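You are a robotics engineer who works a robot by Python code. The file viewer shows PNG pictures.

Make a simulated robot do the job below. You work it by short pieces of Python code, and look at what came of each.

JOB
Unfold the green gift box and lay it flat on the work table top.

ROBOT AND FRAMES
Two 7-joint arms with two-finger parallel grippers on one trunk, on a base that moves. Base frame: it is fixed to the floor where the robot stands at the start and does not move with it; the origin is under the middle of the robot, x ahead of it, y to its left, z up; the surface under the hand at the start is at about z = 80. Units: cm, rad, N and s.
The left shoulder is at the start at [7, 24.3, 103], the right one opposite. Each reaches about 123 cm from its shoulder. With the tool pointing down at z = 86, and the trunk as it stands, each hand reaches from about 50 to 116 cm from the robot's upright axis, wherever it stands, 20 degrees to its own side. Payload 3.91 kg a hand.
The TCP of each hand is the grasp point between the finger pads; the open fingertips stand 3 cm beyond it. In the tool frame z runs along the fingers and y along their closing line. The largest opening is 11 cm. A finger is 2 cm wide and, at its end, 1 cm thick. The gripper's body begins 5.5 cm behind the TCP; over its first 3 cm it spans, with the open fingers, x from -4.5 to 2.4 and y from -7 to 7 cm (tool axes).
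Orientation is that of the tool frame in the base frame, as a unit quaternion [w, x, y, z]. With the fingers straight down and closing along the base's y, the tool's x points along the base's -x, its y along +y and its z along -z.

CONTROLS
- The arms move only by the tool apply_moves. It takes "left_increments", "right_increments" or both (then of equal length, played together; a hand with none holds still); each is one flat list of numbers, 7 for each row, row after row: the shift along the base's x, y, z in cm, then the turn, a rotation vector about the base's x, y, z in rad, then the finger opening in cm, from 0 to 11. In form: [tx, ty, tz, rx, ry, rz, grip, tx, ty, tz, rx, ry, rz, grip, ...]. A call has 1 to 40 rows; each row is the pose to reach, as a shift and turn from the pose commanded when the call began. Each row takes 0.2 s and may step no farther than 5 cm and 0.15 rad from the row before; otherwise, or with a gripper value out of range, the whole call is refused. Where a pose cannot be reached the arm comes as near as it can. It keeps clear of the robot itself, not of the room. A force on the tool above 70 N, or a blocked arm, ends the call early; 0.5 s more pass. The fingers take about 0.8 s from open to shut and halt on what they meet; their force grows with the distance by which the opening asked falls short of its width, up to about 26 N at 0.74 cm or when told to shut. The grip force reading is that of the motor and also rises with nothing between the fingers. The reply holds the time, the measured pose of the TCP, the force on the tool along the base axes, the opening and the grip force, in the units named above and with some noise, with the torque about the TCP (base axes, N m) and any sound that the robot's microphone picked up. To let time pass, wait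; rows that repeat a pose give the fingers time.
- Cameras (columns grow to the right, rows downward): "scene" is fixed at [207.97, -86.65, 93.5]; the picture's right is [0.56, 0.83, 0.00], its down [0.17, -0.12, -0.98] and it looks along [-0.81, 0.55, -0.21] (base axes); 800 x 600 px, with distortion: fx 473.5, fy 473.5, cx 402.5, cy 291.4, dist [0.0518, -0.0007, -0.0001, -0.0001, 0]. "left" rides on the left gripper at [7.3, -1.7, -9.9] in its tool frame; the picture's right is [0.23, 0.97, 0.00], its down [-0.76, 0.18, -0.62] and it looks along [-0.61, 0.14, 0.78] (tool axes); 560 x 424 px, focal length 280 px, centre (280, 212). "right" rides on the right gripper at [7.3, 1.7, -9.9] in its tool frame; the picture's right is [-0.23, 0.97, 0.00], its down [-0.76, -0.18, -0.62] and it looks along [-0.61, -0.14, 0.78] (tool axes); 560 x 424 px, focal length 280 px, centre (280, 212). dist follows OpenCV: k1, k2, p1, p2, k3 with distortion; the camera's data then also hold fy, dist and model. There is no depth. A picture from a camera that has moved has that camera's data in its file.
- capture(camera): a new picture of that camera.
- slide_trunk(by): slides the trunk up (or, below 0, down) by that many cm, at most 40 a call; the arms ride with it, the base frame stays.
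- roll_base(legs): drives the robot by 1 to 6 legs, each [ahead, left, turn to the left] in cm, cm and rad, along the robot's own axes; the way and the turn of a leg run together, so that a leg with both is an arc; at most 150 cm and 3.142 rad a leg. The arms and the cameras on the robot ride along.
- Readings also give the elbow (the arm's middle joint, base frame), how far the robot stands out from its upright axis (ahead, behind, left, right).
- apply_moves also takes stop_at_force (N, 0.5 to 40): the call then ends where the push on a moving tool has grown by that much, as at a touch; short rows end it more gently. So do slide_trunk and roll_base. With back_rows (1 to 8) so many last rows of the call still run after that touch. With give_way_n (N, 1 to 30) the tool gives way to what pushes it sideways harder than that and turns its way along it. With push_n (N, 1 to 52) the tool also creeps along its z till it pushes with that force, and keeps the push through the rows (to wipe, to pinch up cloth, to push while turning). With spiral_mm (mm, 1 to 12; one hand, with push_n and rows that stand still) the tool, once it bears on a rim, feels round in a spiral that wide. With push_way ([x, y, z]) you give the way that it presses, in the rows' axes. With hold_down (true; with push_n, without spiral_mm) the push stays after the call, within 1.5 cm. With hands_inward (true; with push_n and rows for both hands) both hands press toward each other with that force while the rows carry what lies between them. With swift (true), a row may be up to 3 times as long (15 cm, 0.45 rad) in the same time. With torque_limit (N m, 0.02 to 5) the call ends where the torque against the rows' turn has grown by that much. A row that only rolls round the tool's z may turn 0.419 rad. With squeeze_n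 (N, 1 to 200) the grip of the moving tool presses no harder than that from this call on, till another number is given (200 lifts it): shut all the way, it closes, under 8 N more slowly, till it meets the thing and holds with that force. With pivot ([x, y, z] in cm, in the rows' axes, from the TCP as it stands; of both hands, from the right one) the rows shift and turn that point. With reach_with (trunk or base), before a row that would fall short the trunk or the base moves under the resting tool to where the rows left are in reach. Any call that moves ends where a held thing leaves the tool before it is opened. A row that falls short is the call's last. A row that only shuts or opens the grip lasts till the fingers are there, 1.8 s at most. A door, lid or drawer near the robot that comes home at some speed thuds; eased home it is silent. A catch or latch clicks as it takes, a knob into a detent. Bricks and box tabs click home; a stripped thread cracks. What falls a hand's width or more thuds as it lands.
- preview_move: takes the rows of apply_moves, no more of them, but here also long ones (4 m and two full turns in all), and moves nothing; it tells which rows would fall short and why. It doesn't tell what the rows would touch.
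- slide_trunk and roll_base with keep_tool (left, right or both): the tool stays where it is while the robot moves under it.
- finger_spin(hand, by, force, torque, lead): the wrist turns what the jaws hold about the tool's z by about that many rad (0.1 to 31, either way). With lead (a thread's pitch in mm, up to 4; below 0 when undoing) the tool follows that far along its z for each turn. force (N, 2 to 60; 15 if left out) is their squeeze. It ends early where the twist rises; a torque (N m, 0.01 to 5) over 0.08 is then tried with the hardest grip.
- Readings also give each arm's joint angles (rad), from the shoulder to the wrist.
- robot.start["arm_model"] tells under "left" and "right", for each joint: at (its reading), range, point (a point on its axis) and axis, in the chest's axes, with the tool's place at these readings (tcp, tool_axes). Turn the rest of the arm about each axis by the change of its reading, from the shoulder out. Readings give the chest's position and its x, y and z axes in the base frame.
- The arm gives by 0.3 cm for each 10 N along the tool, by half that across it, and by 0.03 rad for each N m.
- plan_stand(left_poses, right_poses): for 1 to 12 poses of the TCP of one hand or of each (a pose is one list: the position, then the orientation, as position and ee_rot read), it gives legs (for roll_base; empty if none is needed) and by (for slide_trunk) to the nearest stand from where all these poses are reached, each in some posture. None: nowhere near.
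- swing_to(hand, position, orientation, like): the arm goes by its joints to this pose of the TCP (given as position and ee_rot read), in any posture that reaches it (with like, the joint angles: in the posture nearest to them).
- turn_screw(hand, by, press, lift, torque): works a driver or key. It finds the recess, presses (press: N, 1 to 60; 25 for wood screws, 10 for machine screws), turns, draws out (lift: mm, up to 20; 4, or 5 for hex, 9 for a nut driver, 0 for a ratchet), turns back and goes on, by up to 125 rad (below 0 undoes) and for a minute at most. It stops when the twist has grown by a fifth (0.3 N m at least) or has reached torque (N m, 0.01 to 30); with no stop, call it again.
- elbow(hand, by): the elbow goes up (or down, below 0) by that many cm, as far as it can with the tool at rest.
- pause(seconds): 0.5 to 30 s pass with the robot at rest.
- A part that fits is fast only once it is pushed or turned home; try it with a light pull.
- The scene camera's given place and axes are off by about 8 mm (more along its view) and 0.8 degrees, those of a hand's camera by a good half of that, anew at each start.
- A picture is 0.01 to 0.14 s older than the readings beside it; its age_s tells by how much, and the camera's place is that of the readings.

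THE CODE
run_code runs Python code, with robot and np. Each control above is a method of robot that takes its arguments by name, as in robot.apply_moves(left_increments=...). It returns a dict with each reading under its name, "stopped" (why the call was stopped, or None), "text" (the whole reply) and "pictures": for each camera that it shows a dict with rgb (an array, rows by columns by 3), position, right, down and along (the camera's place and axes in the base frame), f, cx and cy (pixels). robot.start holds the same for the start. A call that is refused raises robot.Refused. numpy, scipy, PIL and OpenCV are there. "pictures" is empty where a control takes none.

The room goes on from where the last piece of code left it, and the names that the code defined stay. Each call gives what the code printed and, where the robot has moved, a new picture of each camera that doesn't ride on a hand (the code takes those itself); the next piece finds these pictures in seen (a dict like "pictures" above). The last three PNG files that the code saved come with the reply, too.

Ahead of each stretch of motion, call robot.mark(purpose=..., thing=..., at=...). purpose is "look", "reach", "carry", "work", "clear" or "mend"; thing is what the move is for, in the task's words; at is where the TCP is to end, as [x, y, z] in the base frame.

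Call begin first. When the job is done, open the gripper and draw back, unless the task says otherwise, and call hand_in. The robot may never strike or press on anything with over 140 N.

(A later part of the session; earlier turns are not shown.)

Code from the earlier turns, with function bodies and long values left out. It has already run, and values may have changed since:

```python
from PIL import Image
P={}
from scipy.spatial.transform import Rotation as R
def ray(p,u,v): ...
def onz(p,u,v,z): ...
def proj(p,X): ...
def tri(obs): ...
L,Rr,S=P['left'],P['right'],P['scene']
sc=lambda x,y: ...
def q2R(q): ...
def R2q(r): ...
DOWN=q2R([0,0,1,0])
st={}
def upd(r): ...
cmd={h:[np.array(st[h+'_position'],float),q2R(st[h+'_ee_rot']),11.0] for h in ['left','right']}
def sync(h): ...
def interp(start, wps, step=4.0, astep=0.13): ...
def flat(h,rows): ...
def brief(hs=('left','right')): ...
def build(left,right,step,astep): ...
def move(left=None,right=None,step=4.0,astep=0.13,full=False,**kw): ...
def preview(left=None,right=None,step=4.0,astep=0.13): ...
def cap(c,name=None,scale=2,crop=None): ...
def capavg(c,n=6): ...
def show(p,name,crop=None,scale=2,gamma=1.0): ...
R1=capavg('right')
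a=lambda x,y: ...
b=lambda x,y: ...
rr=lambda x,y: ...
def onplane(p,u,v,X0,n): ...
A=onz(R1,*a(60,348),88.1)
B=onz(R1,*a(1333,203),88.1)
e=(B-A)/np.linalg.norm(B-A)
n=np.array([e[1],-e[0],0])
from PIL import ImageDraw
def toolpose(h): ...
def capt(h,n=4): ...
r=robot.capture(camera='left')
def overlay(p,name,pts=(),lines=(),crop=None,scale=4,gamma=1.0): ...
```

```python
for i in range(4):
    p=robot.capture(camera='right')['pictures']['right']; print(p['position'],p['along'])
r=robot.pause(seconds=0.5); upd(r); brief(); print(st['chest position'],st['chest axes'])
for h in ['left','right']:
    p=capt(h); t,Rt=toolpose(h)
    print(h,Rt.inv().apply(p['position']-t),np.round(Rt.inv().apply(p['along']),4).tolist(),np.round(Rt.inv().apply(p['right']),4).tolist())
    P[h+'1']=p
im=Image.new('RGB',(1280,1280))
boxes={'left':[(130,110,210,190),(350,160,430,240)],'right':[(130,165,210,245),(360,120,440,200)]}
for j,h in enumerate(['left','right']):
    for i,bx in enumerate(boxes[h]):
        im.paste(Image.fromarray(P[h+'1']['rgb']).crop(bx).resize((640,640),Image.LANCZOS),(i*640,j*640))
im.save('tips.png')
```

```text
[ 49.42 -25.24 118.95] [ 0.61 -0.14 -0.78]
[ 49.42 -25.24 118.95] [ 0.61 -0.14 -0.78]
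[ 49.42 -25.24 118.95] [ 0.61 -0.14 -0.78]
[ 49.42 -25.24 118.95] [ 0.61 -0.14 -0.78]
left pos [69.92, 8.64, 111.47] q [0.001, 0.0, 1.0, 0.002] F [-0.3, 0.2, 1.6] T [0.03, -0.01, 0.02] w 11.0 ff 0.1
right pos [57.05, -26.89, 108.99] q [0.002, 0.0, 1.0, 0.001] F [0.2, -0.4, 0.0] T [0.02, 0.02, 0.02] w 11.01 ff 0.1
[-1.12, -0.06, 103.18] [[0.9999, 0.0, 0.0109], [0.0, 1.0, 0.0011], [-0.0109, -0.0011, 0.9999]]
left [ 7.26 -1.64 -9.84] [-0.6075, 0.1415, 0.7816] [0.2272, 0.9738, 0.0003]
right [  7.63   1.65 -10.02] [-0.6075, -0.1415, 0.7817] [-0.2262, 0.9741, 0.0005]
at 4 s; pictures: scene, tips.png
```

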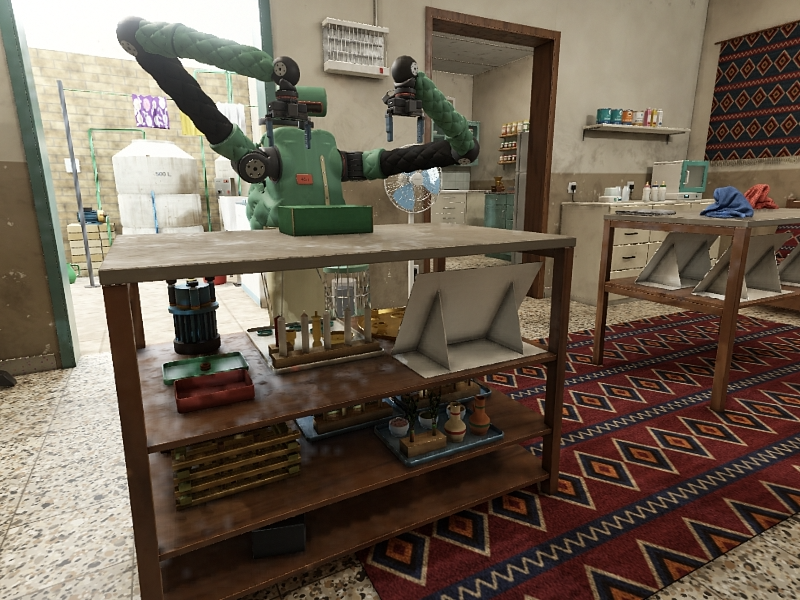

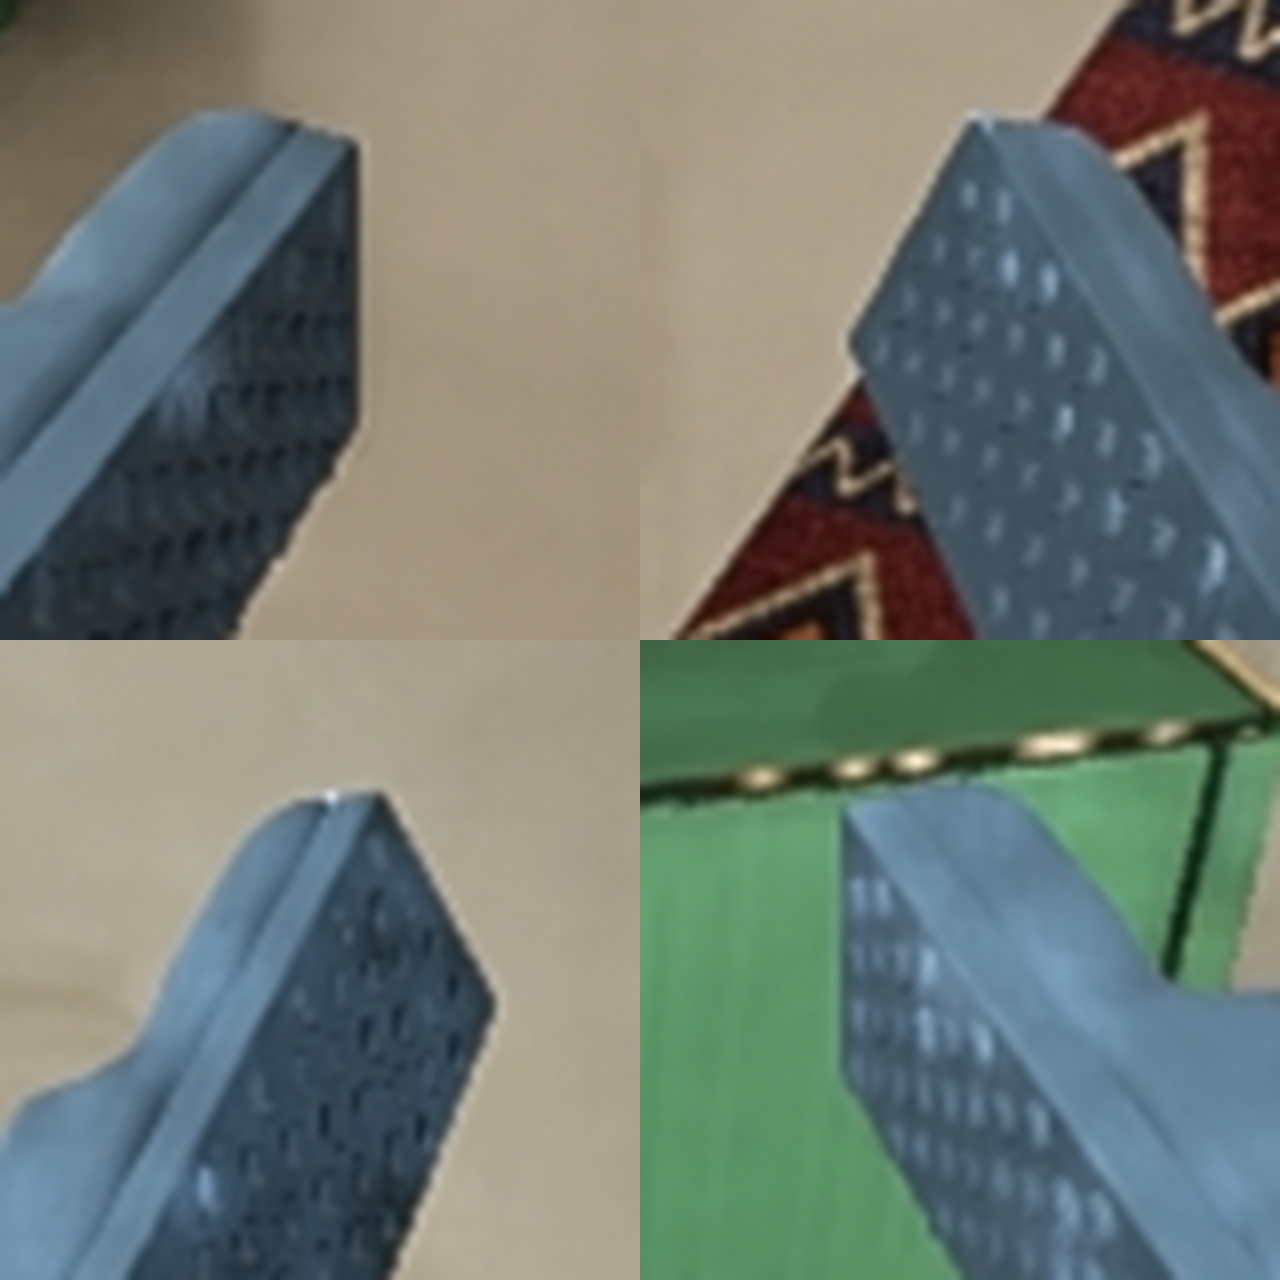

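```python
from scipy.optimize import least_squares
MOUNT={}
for h,s in (('left',-1),('right',1)):
    al=np.array([-0.6075,-s*0.1415,0.7816]); ri=np.array([-s*0.2268,0.9739,0]); al/=np.linalg.norm(al); ri-=al*(ri@al); ri/=np.linalg.norm(ri)
    MOUNT[h]=(np.array([7.26,s*1.65,-9.86]),R.from_matrix(np.stack([ri,np.cross(al,ri),al],1)))
obsF={'left':[((1,-5.5,3),(174.1,127.3)),((-1,-5.5,3),(174.25,162.6)),((1,5.5,3),(391.4,174.1)),((-1,5.5,3),(375.75,202.6))],
      'right':[((1,-5.5,3),(177.1,183.5)),((-1,-5.5,3),(191.6,209.75)),((1,5.5,3),(384.9,140.4)),((-1,5.5,3),(384.9,174.25))]}
def camdict(pos,Rc):
    M=Rc.as_matrix(); return dict(position=pos,right=M[:,0],down=M[:,1],along=M[:,2],f=279.5,cx=280.,cy=212.)
def res(x):
    o=[]
    for i,h in enumerate(['left','right']):
        c=camdict(MOUNT[h][0]+x[6*i:6*i+3],R.from_rotvec(x[6*i+3:6*i+6])*MOUNT[h][1])
        for X,uv in obsF[h]:
            X=np.array([X[0]*(1+x[12]),np.sign(X[1])*(5.5+x[13]),3+x[14]])
            o+=list((proj(c,X)[0]-uv)/0.5)
        o+=list(x[6*i:6*i+3]/0.25)+list(x[6*i+3:6*i+6]/0.005)
    return np.array(o+[x[12]/0.08,x[13]/0.05,x[14]/0.1])
s_=least_squares(res,np.zeros(15)); print(np.round(s_.x,3).tolist(),s_.fun)
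CAL={h:(MOUNT[h][0]+s_.x[6*i:6*i+3],R.from_rotvec(s_.x[6*i+3:6*i+6])*MOUNT[h][1]) for i,h in enumerate(['left','right'])}
def fix(p,h):
    Rc=R.from_matrix(np.stack([p['right'],p['down'],p['along']],1))
    Rt=Rc*MOUNT[h][1].inv(); t=p['position']-Rt.apply(MOUNT[h][0])
    q=camdict(t+Rt.apply(CAL[h][0]),Rt*CAL[h][1]); q['rgb']=p['rgb']; q['t']=t; q['Rt']=Rt
    return q
def look(h,n=4):
    q=fix(capt(h,n),h); q['read']=np.array(st[h+'_position']); return q
R1f,R0f,L0f=fix(R1,'right'),fix(Rr,'right'),fix(L,'left')
ll=lambda x,y:(x/6-.5,y/6-.5)
print('far right top',tri([(R1f,*a(203,903)),(R0f,*rr(405,952))]))
print('near right bot',tri([(R1f,*a(108,197)),(R0f,*rr(460,143))]))
print('lid BL',tri([(R1f,*a(1135,815)),(L0f,*ll(578,787))]))
for z in [87.8,88.0]:
    for n_,uv in dict(nearRtop=a(60,348),nearLtop=a(1333,203),farRtop=a(203,903),lidFR=a(122,358),lidFL=a(1268,232),lidBR=a(243,890),lidBL=a(1135,815),notchR=b(370,365),notchL=b(700,330),lidmid=b(540,402)).items():
        print(z,n_,onz(R1f,*uv,z))
    print('L farLtop',onz(L0f,*ll(638,808),z),onz(L0f,*ll(606,0),z))
print(onz(L0f,*ll(795,680),80),onz(R1f,*a(108,197),80),onz(R1f,*a(1175,73),80),onz(R0f,*rr(230,810),80))
```

```text
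[-0.282, -0.173, 0.222, 0.002, -0.001, -0.0, 0.455, 0.178, -0.033, 0.002, 0.003, -0.003, -0.048, 0.005, -0.03] [ 0.09 -0.12  0.06  0.32  0.12 -0.17 -0.4   0.   -1.13 -0.69  0.89  0.43
 -0.19 -0.   -0.14 -0.43 -0.01  0.78  0.2   0.61 -0.04 -1.1   1.82  0.71
 -0.13  0.32  0.5  -0.51 -0.6   0.09 -0.3 ]
far right top (array([ 78.98, -36.31,  87.54]), [array([-0.1, -0.3]), array([0.1, 0.3])])
near right bot (array([ 62.98, -34.59,  79.66]), [array([0.2, 0.5]), array([-0. , -0.6])])
lid BL (array([ 81.59, -12.4 ,  87.43]), [array([-0.2,  0.9]), array([ 0.6, -0.9])])
87.8 nearRtop [ 62.81 -34.57  87.8 ]
87.8 nearLtop [65.38 -9.72 87.8 ]
87.8 farRtop [ 78.8  -36.22  87.8 ]
87.8 lidFR [ 63.31 -33.41  87.8 ]
87.8 lidFL [ 65.72 -10.88  87.8 ]
87.8 lidBR [ 78.57 -35.07  87.8 ]
87.8 lidBL [ 81.03 -12.53  87.8 ]
87.8 notchR [ 64.03 -23.31  87.8 ]
87.8 notchL [ 64.3 -20.9  87.8]
87.8 lidmid [ 64.61 -22.11  87.8 ]
L farLtop [ 81.72 -11.14  87.8 ] [67.63 -9.6  87.8 ]
88.0 nearRtop [ 62.72 -34.51  88.  ]
88.0 nearLtop [65.28 -9.82 88.  ]
88.0 farRtop [ 78.61 -36.15  88.  ]
88.0 lidFR [ 63.22 -33.35  88.  ]
88.0 lidFL [ 65.61 -10.97  88.  ]
88.0 lidBR [ 78.38 -35.01  88.  ]
88.0 lidBL [ 80.82 -12.61  88.  ]
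88.0 notchR [ 63.93 -23.33  88.  ]
88.0 notchL [ 64.2  -20.92  88.  ]
88.0 lidmid [ 64.51 -22.13  88.  ]
L farLtop [ 81.61 -11.04  88.  ] [67.6 -9.5 88. ]
[ 81.77 -11.11  80.  ] [ 62.78 -34.5   80.  ] [65.44 -9.8  80.  ] [ 78.68 -36.49  80.  ]
at 4 s; pictures: none, as the robot has not moved
```

```python
rad=np.radians
BOX=dict(O=np.array([64.25,-22.15,0]),yaw=-0.104)
def Rb(): return R.from_euler('z',BOX['yaw'])
def W(u,v,z): return BOX['O']+Rb().apply([u,v,z])
def Bc(X): return Rb().inv().apply(np.array(X,float)-BOX['O'])
Rx=lambda d:R.from_euler('x',d,degrees=True); Ry=lambda d:R.from_euler('y',d,degrees=True); Rz=lambda d:R.from_euler('z',d,degrees=True)
def tcp(X,Rt,off): return np.array(X)-Rt.apply(off)
RL=Rb()*Rx(-15)*DOWN; offL=[0,-5.5,3]
RR=Rb()*Rz(6)*Rx(-14)*Ry(-35)*DOWN; offR=[-1,5.5,3]
pL=tcp(W(5,12.75,90.0),RL,offL); pR=tcp(W(-2.0,-0.5,88.0),RR,offR)
print(pL,pR)
print('other right finger',Bc(pR+RR.apply([[-1,-5.5,3],[1,-5.5,3]])),'other left',Bc(pL+RL.apply([0,6.5,3])))
preview(left=[(pL,RL,11)],right=[(pR,RR,11)])
```

```text
[71.18 -3.93 91.47] [ 59.67 -27.32  91.16]
other right finger [[ -0.88 -11.11  90.66]
 [ -2.48 -11.56  89.55]] other left [ 5.   24.34 86.89]
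every row is in reach
at 4 s; pictures: scene
```

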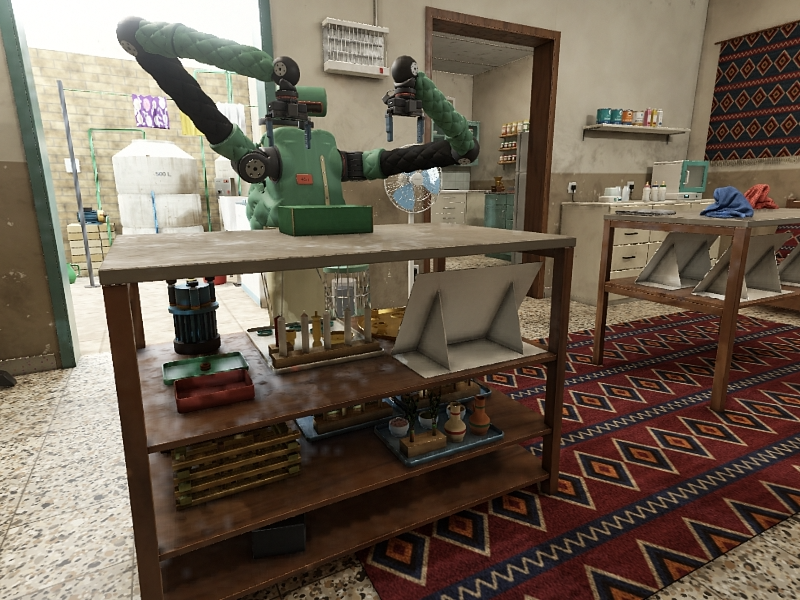

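```python
robot.mark(purpose='reach',thing='left rim and thumb notch of the green gift box',at=list(map(float,pR)))
move(left=[(pL,RL,11,8)],right=[(pR,RR,11,8)])
L2=look('left'); R2=look('right')
def boxlines(top=87.55,w=12.55,d=16.1,z0=79.65):
    return [[W(0,-w,top),W(0,w,top),W(d,w,top),W(d,-w,top),W(0,-w,top)],[W(0,-w,top),W(0,-w,z0),W(0,w,z0),W(0,w,top)],[W(0,w,z0),W(d,w,z0),W(d,w,top)]]
overlay(L2,'left',lines=boxlines(),scale=2.5); overlay(R2,'right',lines=boxlines(),scale=2.5)
print(L2['t'],R2['t'])
```

```text
t 6.3 rows 8
left pos [71.43, -3.71, 91.15] q [-0.006, 0.052, 0.99, -0.131] F [-0.7, -0.2, -0.5] T [0.03, 0.01, -0.01] w 11.0 ff 0.0
right pos [59.78, -27.03, 91.29] q [0.299, -0.037, 0.947, -0.116] F [-0.4, 0.8, 0.1] T [0.01, -0.01, 0.03] w 11.01 ff 0.1
  >> left joints allow a turn about the tool's z of: [1.047, -4.887]
  >> right joints allow a turn about the tool's z of: [4.712, -1.571]
[71.2  -3.58 91.22] [ 59.61 -27.17  91.28]
at 6 s; pictures: scene, left.png, right.png
```

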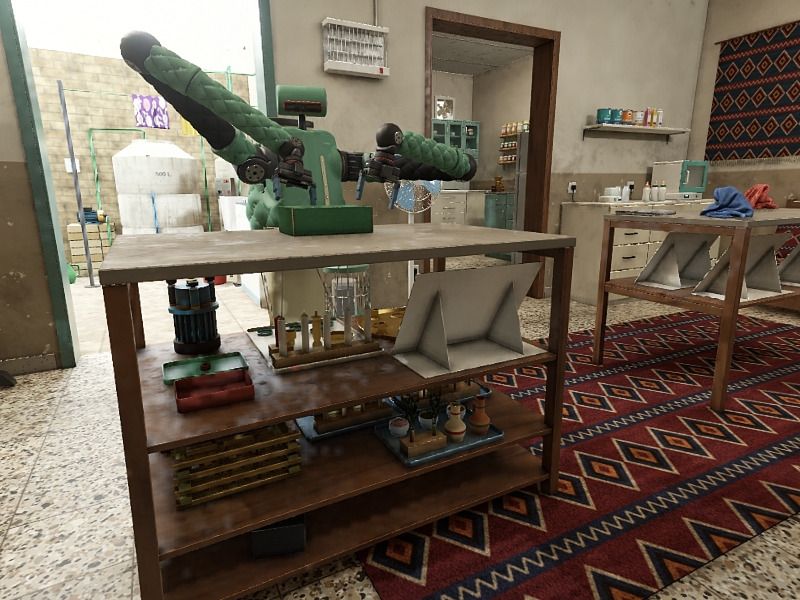

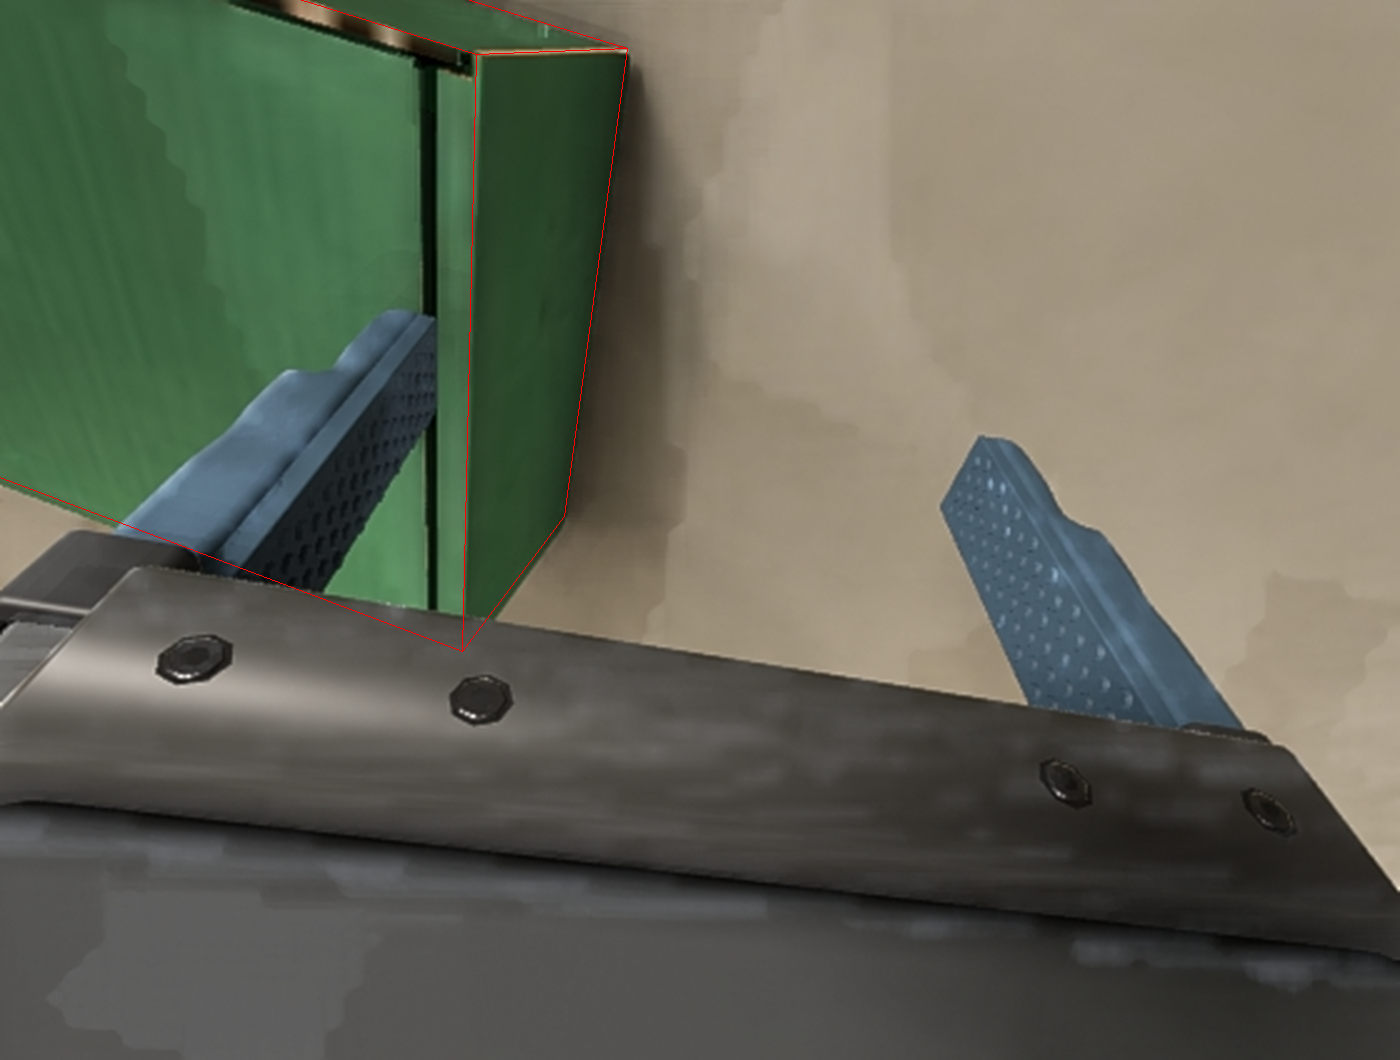

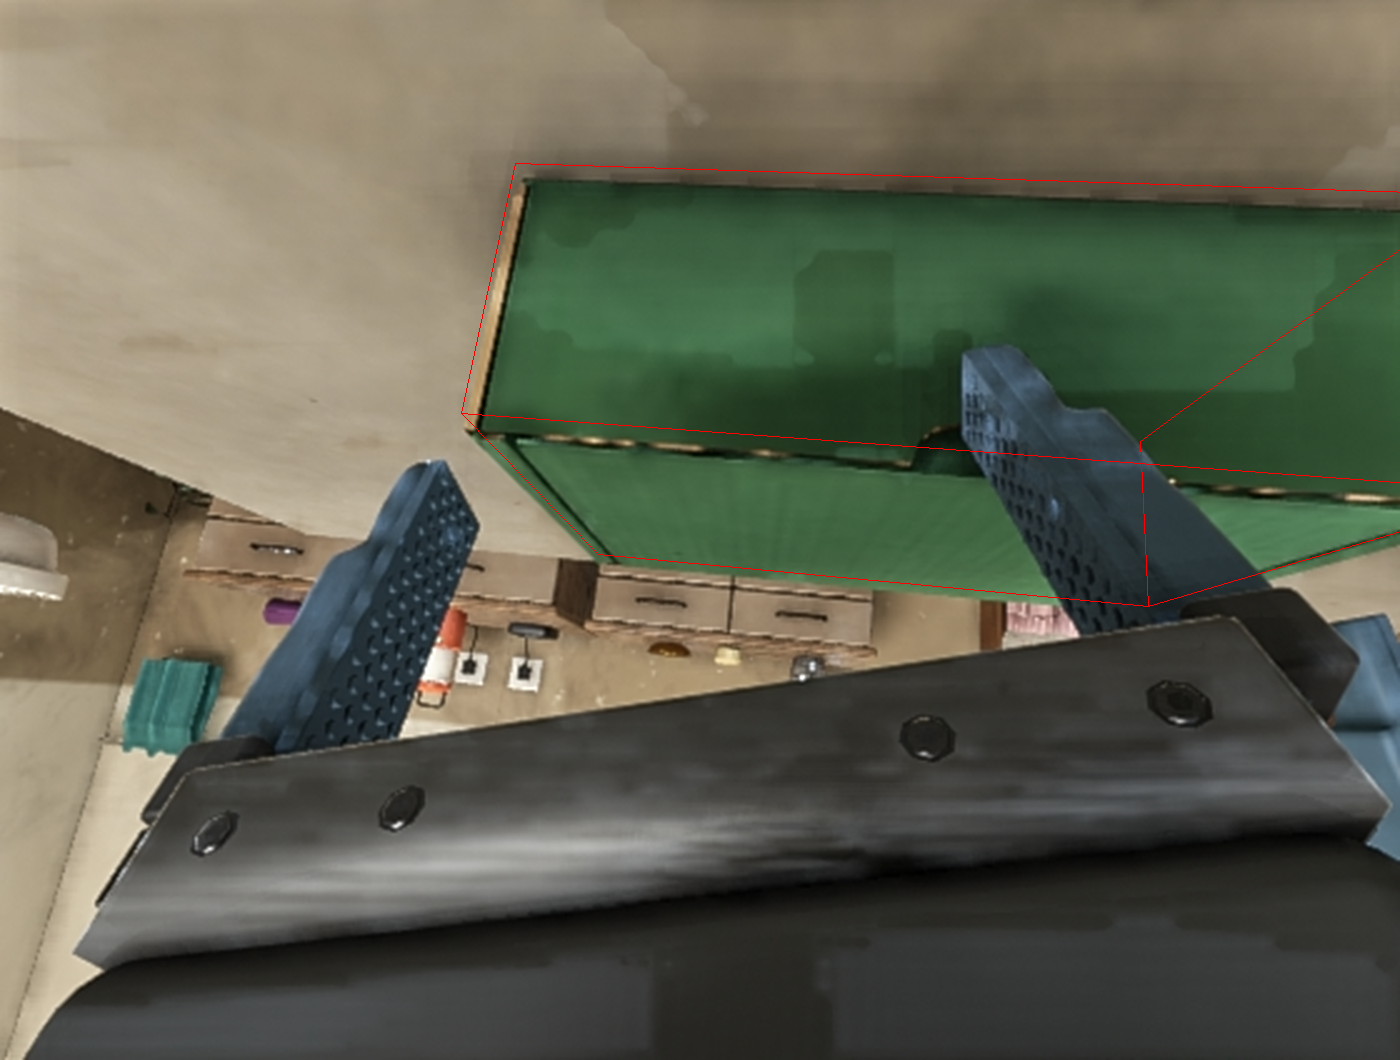

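```python
c=lambda x,y:(x/2.5-.5,y/2.5-.5)
for nm,o in dict(nearRtop=[(R1f,*a(60,348)),(R2,*c(467,433))],nearRbot=[(R1f,*a(108,197)),(R2,*c(517,180)),(R0f,*rr(460,143))],
   lidFR=[(R1f,*a(122,358)),(R2,*c(520,441))],notchR=[(R1f,*b(370,365)),(R2,*c(912,464))],
   nearLtop=[(R1f,*a(1333,203)),(L2,*c(477,53))],nearLbot=[(R1f,*a(1175,73)),(L2,*c(628,49))],lidFL=[(R1f,*a(1268,232)),(L2,*c(419,66))],
   farLbot=[(L0f,*ll(795,680)),(L2,*c(567,519))]).items():
    X,e_=tri(o); print(nm,Bc(X),e_)
for z in (87.6,87.8,88,88.2):
    print(z,[Bc(onz(L2,*c(*uv),z)) for uv in [(477,53),(471,350),(465,600),(437,350),(422,300)]])
print('left finger',Bc(L2['t']+L2['Rt'].apply([[1,-5.5,3],[-1,-5.5,3]])))
print('right corner',Bc(R2['t']+R2['Rt'].apply(offR)))
for u in (-0.3,0,0.3):
    print(u,[Bc(onplane(R2,*c(*uv),W(u,0,0),Rb().apply([1,0,0]))) for uv in [(467,433),(517,180),(912,464),(955,427),(1300,488),(1300,209)]])
show(R2,'a',(340,130,480,220),9,0.7)
```

```text
nearRtop [ -0.26 -12.3   88.17] [array([1. , 0.3]), array([-2. , -0.4])]
nearRbot [  0.03 -12.53  79.94] [array([-0.2,  1.3]), array([-0.7, -2.9]), array([ 1.1, -0.3])]
lidFR [  0.14 -11.07  88.12] [array([1.3, 0.3]), array([-2.6, -0.5])]
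notchR [-0.26 -1.13 88.11] [array([ 0.7, -0.2]), array([-1.5, -0. ])]
nearLtop [-0.04 12.59 87.59] [array([-0.1,  0.2]), array([ 0.2, -0.4])]
nearLbot [ 0.02 12.56 79.65] [array([ 0. , -0.1]), array([-0.1,  0.2])]
lidFL [ 0.42 11.47 87.59] [array([-0.1,  0.2]), array([ 0.2, -0.6])]
farLbot [16.83 12.4  78.9 ] [array([0.2, 0. ]), array([-0.3,  0. ])]
87.6 [array([-0.03, 12.59, 87.6 ]), array([ 5.65, 12.62, 87.6 ]), array([13.69, 12.63, 87.6 ]), array([ 5.94, 11.78, 87.6 ]), array([ 4.86, 11.43, 87.6 ])]
87.8 [array([-0.06, 12.7 , 87.8 ]), array([ 5.53, 12.73, 87.8 ]), array([13.45, 12.74, 87.8 ]), array([ 5.82, 11.9 , 87.8 ]), array([ 4.76, 11.56, 87.8 ])]
88 [array([-0.09, 12.81, 88.  ]), array([ 5.42, 12.84, 88.  ]), array([13.22, 12.85, 88.  ]), array([ 5.7 , 12.03, 88.  ]), array([ 4.66, 11.68, 88.  ])]
88.2 [array([-0.12, 12.92, 88.2 ]), array([ 5.3 , 12.95, 88.2 ]), array([12.98, 12.96, 88.2 ]), array([ 5.58, 12.15, 88.2 ]), array([ 4.55, 11.81, 88.2 ])]
left finger [[ 3.97 13.1  89.75]
 [ 5.97 13.1  89.75]]
right corner [-2.08 -0.35 88.12]
-0.3 [array([ -0.3 , -12.14,  88.2 ]), array([ -0.3 , -12.26,  80.47]), array([-0.3 , -1.05, 88.12]), array([-0.3 , -0.07, 87.09]), array([-0.3 ,  7.5 , 87.99]), array([-0.3 ,  8.21, 80.52])]
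0 [array([  0.  , -12.29,  88.08]), array([  0.  , -12.41,  80.21]), array([-0.  , -0.99, 88.  ]), array([ 0.  ,  0.  , 86.96]), array([-0.  ,  7.72, 87.87]), array([ 0.  ,  8.44, 80.26])]
0.3 [array([  0.3 , -12.44,  87.97]), array([  0.3 , -12.56,  79.95]), array([ 0.3 , -0.93, 87.89]), array([ 0.3 ,  0.08, 86.82]), array([ 0.3 ,  7.93, 87.75]), array([ 0.3 ,  8.67, 79.99])]
at 6 s; pictures: a.png
```

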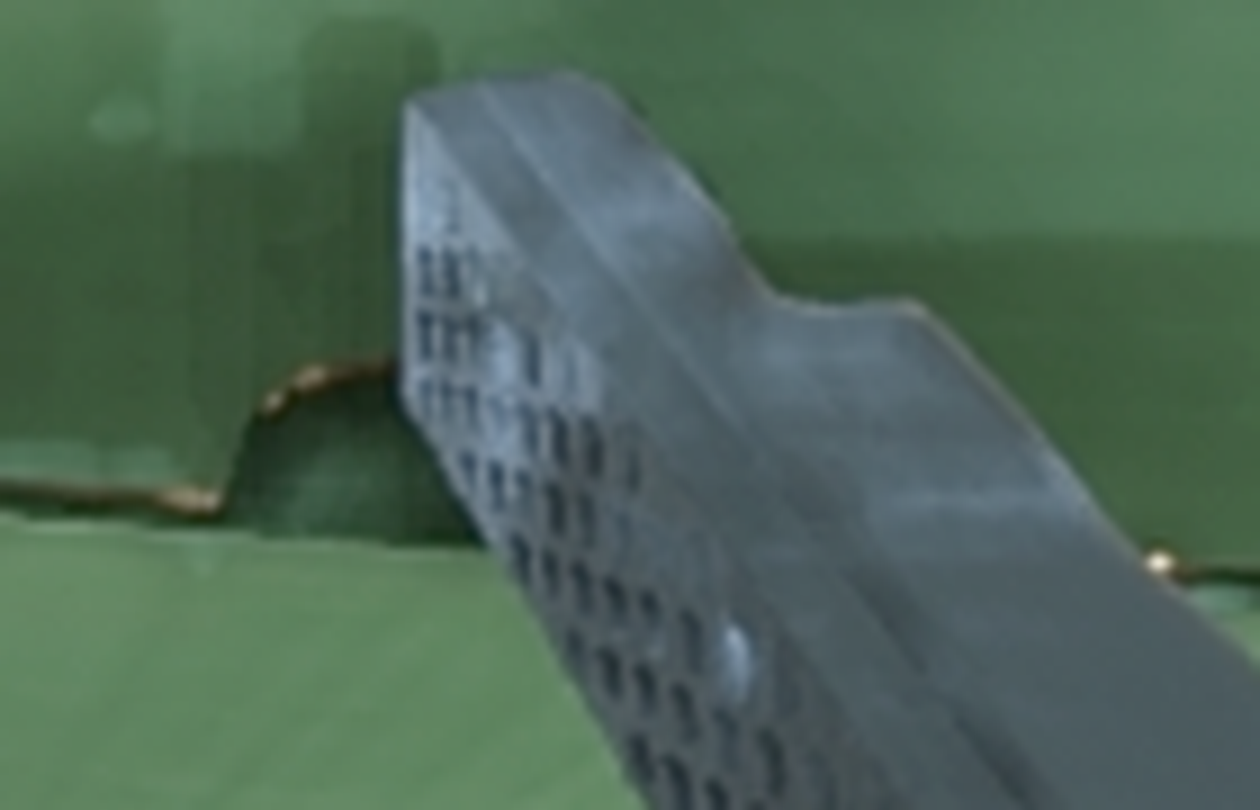

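```python
robot.mark(purpose='reach',thing='left rim of the green gift box, to hold it down',at=list(map(float,cmd['left'][0]+[0,-0.35,-2.1])))
dv=Rb().apply([0,-0.35,0])
p0=cmd['left'][0].copy()
move(left=[(p0+dv+[0,0,-1.2],None,None,2),(p0+dv+[0,0,-3.0],None,None,6)],stop_at_force=4)
L3=look('left'); print('left finger',Bc(L3['t']+L3['Rt'].apply([[1,-5.5,3],[-1,-5.5,3]])))
show(L3,'left',(60,0,300,260),4)
```

```text
STOPPED stopped in row 6 (left hand): the force on the tool changed by as much as was asked; the commanded pose now lies on the row's line, as far along as the tool got
t 8.1 rows 8
left pos [71.26, -4.08, 89.32] q [-0.005, 0.052, 0.99, -0.133] F [0.2, 0.6, 2.0] T [-0.06, 0.01, 0.0] w 11.0 ff 0.1
  >> left joints allow a turn about the tool's z of: [1.047, -4.887]
  >> stopped in row 6 (left hand): the force on the tool changed by as much as was asked; the commanded pose now lies on the row's line, as far along as the tool got
left finger [[ 4.03 12.63 88.13]
 [ 6.03 12.63 88.14]]
at 8 s; pictures: scene, left.png
```

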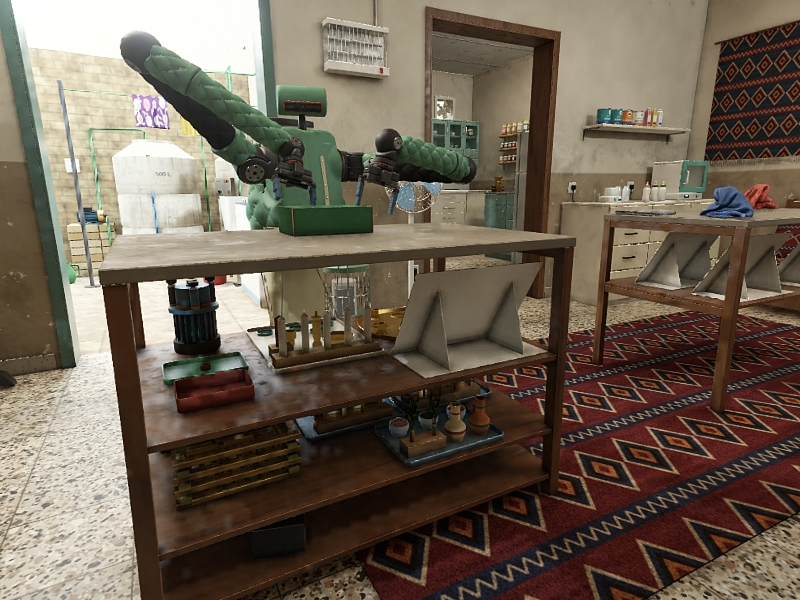

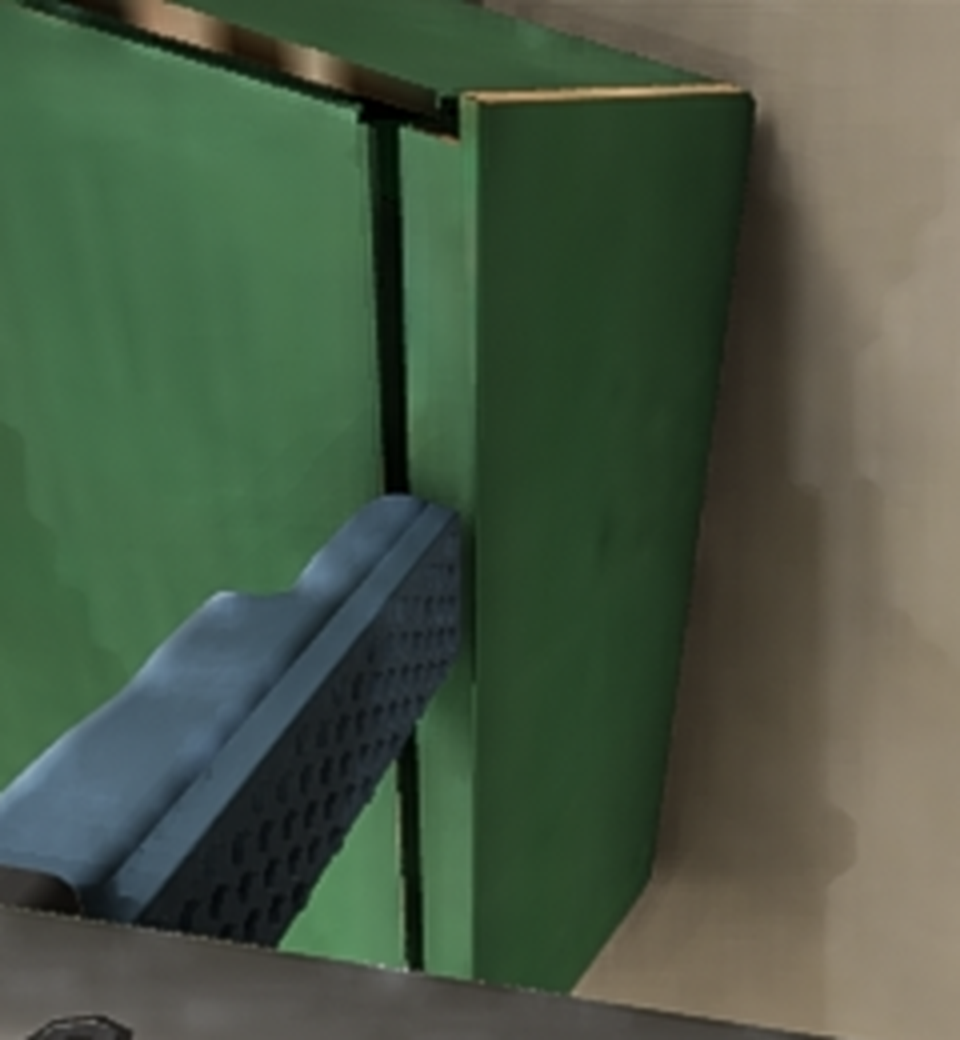

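```python
cmd['left'][1]=RL
p0=cmd['left'][0].copy()
move(left=[(p0+Rb().apply([0,0.1,0.25]),None,None),(p0+Rb().apply([0,0.27,0.1]),None,None)])
r=move(left=[(None,None,None,5)],push_n=12,push_way=[0,0,-1],hold_down=True)
L3=look('left'); print('left finger',Bc(L3['t']+L3['Rt'].apply([[1,-5.5,3],[-1,-5.5,3]])))
show(L3,'left',(60,0,300,260),4)
R2b=look('right'); print('right corner',Bc(R2b['t']+R2b['Rt'].apply(offR)))
show(R2b,'a',(340,130,480,220),9,0.7)
```

```text
t 9.7 rows 2
left pos [71.27, -3.82, 89.63] q [-0.005, 0.052, 0.99, -0.13] F [0.5, -0.5, -0.2] T [0.0, 0.0, 0.02] w 11.0 ff 0.1
  >> left joints allow a turn about the tool's z of: [1.047, -4.887]
t 11.0 rows 5
left pos [71.46, -3.78, 89.3] q [-0.005, 0.053, 0.988, -0.142] F [-0.1, 0.1, 12.4] T [-0.81, 0.13, -0.06] w 11.0 ff 0.0
  >> left_mean force: [-0.07, 0.26, 8.5]
  >> left_still pressing with: 12
  >> right_mean force: [0.1, 0.02, -0.03]
  >> left joints allow a turn about the tool's z of: [1.047, -4.887]
left finger [[ 4.19 12.99 87.93]
 [ 6.19 12.99 87.93]]
right corner [-2.11 -0.38 88.12]
at 11 s; pictures: scene, left.png, a.png
```

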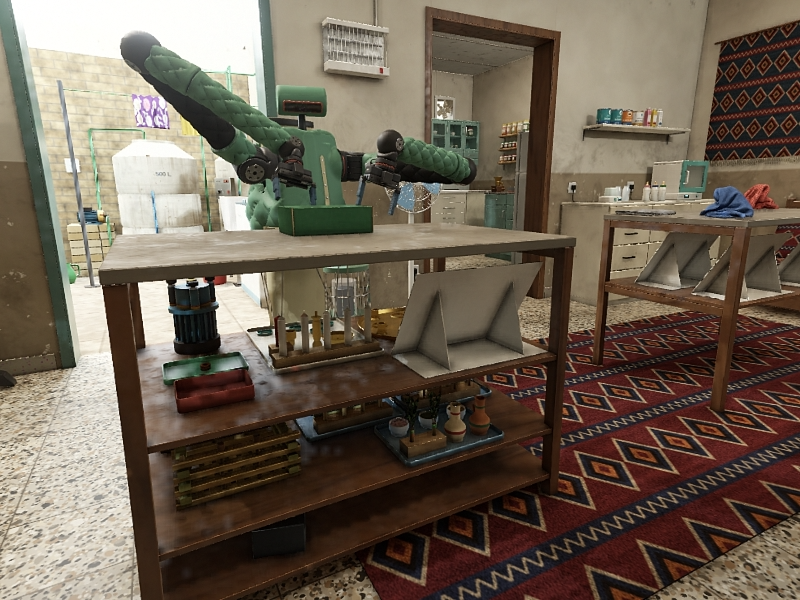

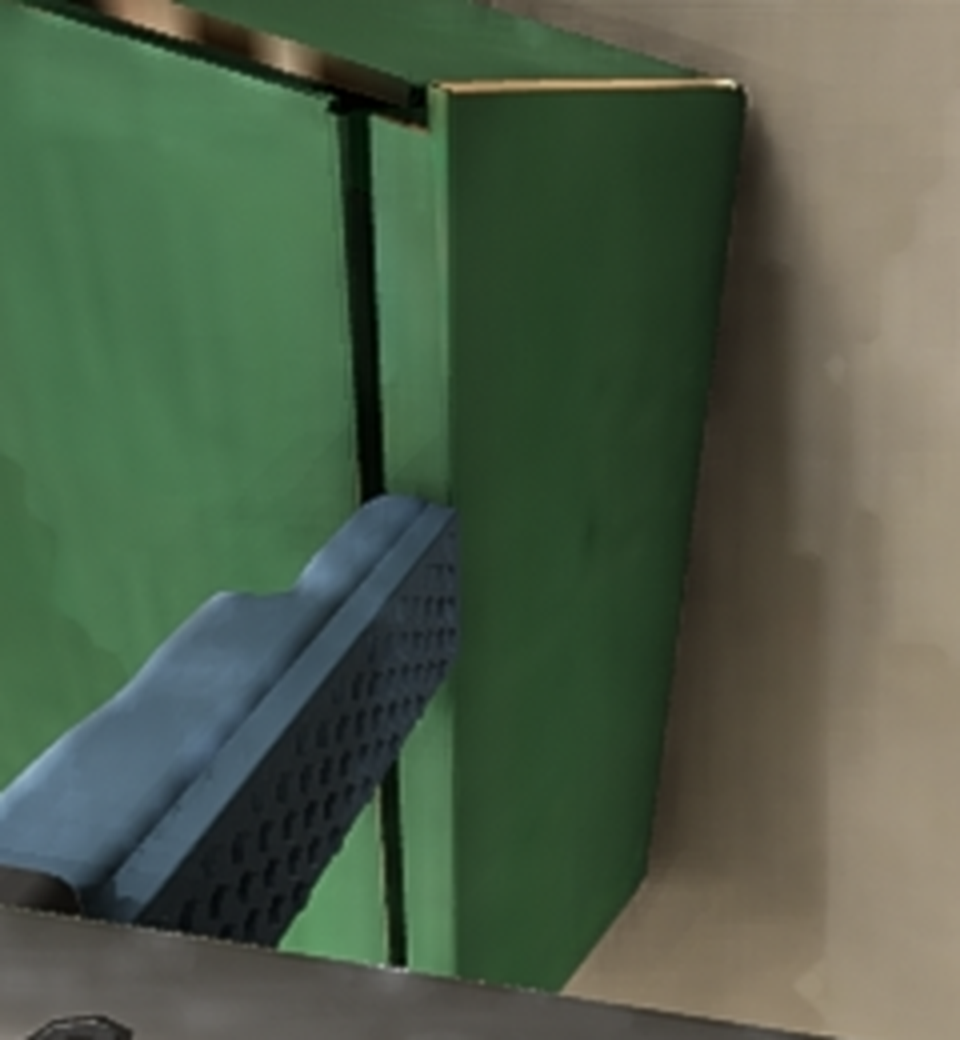

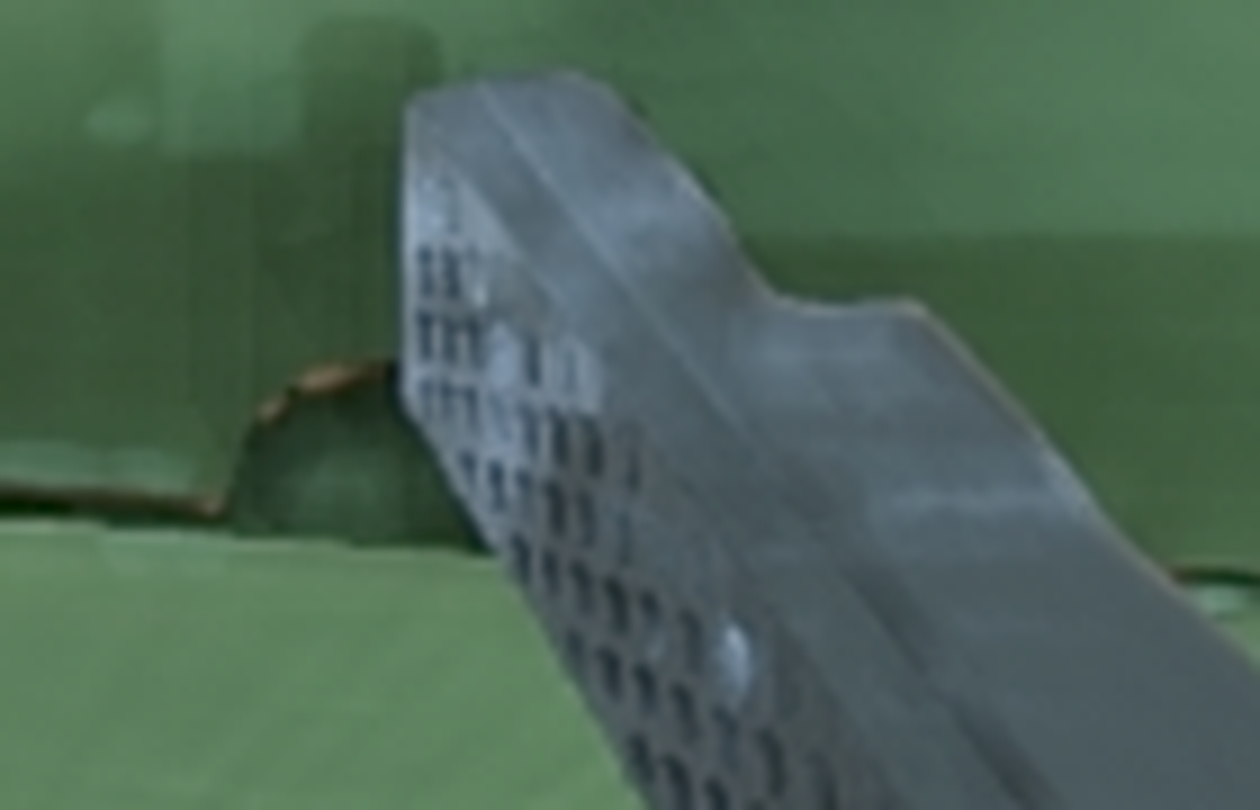

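```python
p0=cmd['right'][0].copy()
d1=Rb().apply([1.2,0.06,-0.54]); d2=Rb().apply([3.2,0.06,-0.54])
robot.mark(purpose='reach',thing='tuck flap in the thumb notch of the green gift box',at=list(map(float,p0+d2)))
move(right=[(p0+d1,None,None,2),(p0+d2,None,None,8)],stop_at_force=2.5)
brief(['left'])
R3=look('right'); print('right corner',Bc(R3['t']+R3['Rt'].apply(offR)))
show(R3,'a',(320,110,480,220),8,0.7)
```

```text
STOPPED stopped in row 8 (right hand): the force on the tool changed by as much as was asked; the commanded pose now lies on the row's line, as far along as the tool got
t 13.3 rows 10
right pos [62.12, -27.35, 90.69] q [0.299, -0.037, 0.947, -0.116] F [0.2, -0.1, -0.6] T [-0.02, 0.0, 0.05] w 11.01 ff 0.1
  >> left_still pressing with: 12
  >> right joints allow a turn about the tool's z of: [4.712, -1.396]
  >> stopped in row 8 (right hand): the force on the tool changed by as much as was asked; the commanded pose now lies on the row's line, as far along as the tool got
left pos [71.47, -3.77, 89.29] q [-0.005, 0.052, 0.988, -0.144] F [-0.8, 0.2, 12.2] T [-0.75, 0.17, -0.02] w 11.0 ff 0.0
right corner [ 0.17 -0.18 87.45]
at 13 s; pictures: scene, a.png
```

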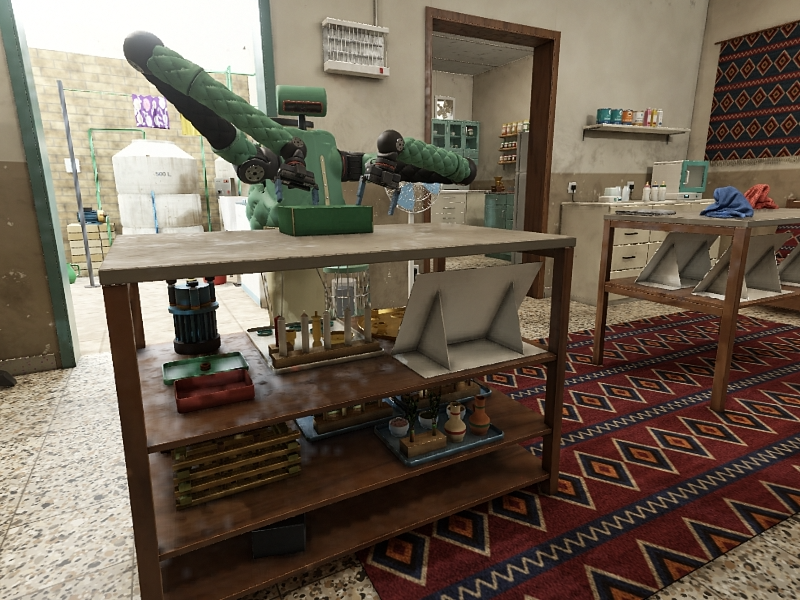

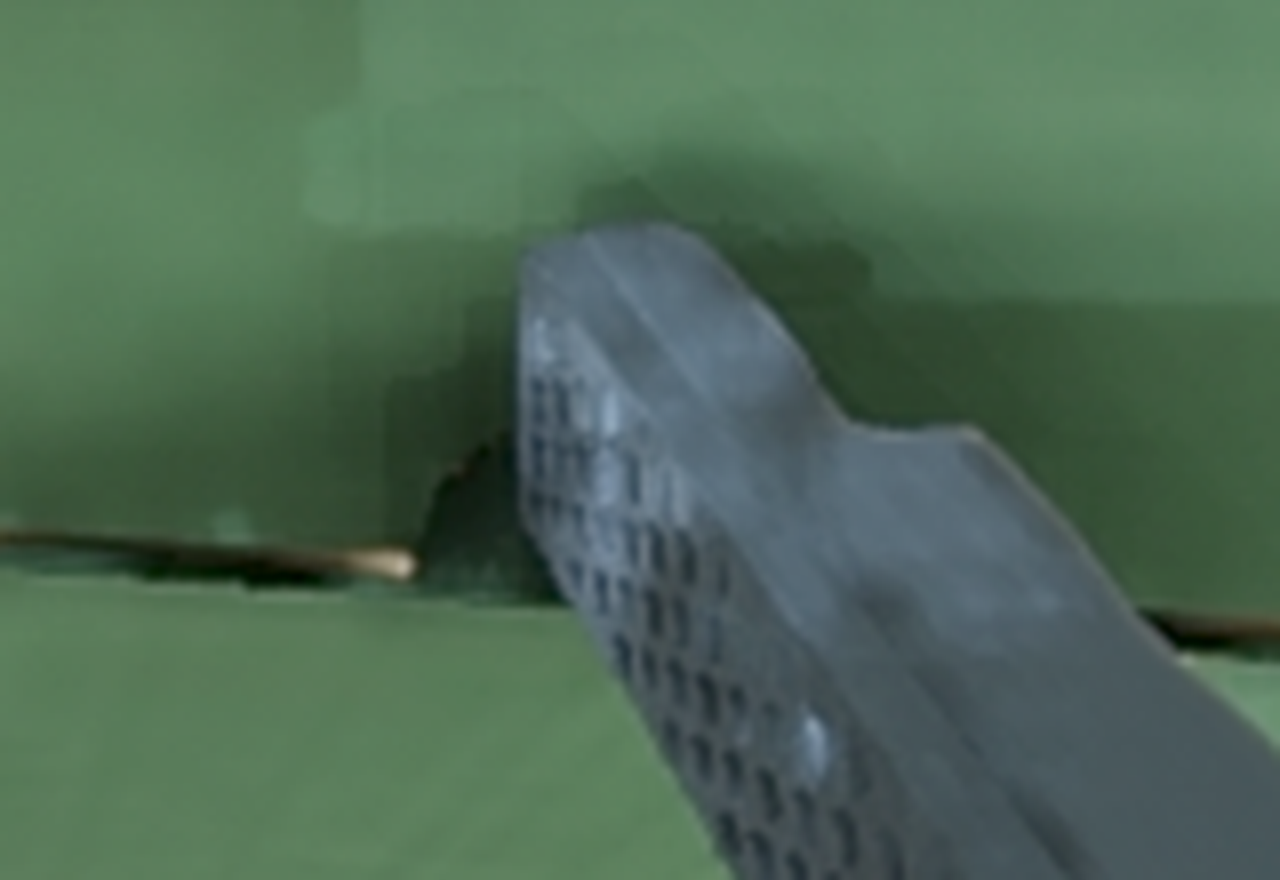

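```python
cmd['right'][1]=RR
U=Rb().apply([1,0,0])
p0=cmd['right'][0].copy()
robot.mark(purpose='work',thing='lid of the green gift box: lift it by its tuck flap',at=list(map(float,p0+[0.4,0,1.0])))
move(right=[(p0+U*0.1+[0,0,0.05],None,None,4),(p0+U*0.1+[0,0,0.9],None,None,5)],push_n=4,push_way=list(map(float,U)))
brief(['left'])
R3=look('right'); print('right corner',Bc(R3['t']+R3['Rt'].apply(offR)))
show(R3,'a',(320,110,480,220),8,0.7); show(R3,'right',None,2)
```

```text
t 15.4 rows 9
right pos [62.42, -27.31, 91.56] q [0.298, -0.037, 0.947, -0.116] F [0.5, -0.3, -0.2] T [0.02, 0.03, -0.03] w 11.01 ff 0.2
  >> left_still pressing with: 12
  >> right joints allow a turn about the tool's z of: [4.712, -1.396]
left pos [71.48, -3.77, 89.28] q [-0.005, 0.052, 0.988, -0.144] F [-0.6, 0.0, 12.1] T [-0.77, 0.13, -0.02] w 11.0 ff 0.0
right corner [ 0.59 -0.22 88.32]
at 15 s; pictures: scene, a.png, right.png
```

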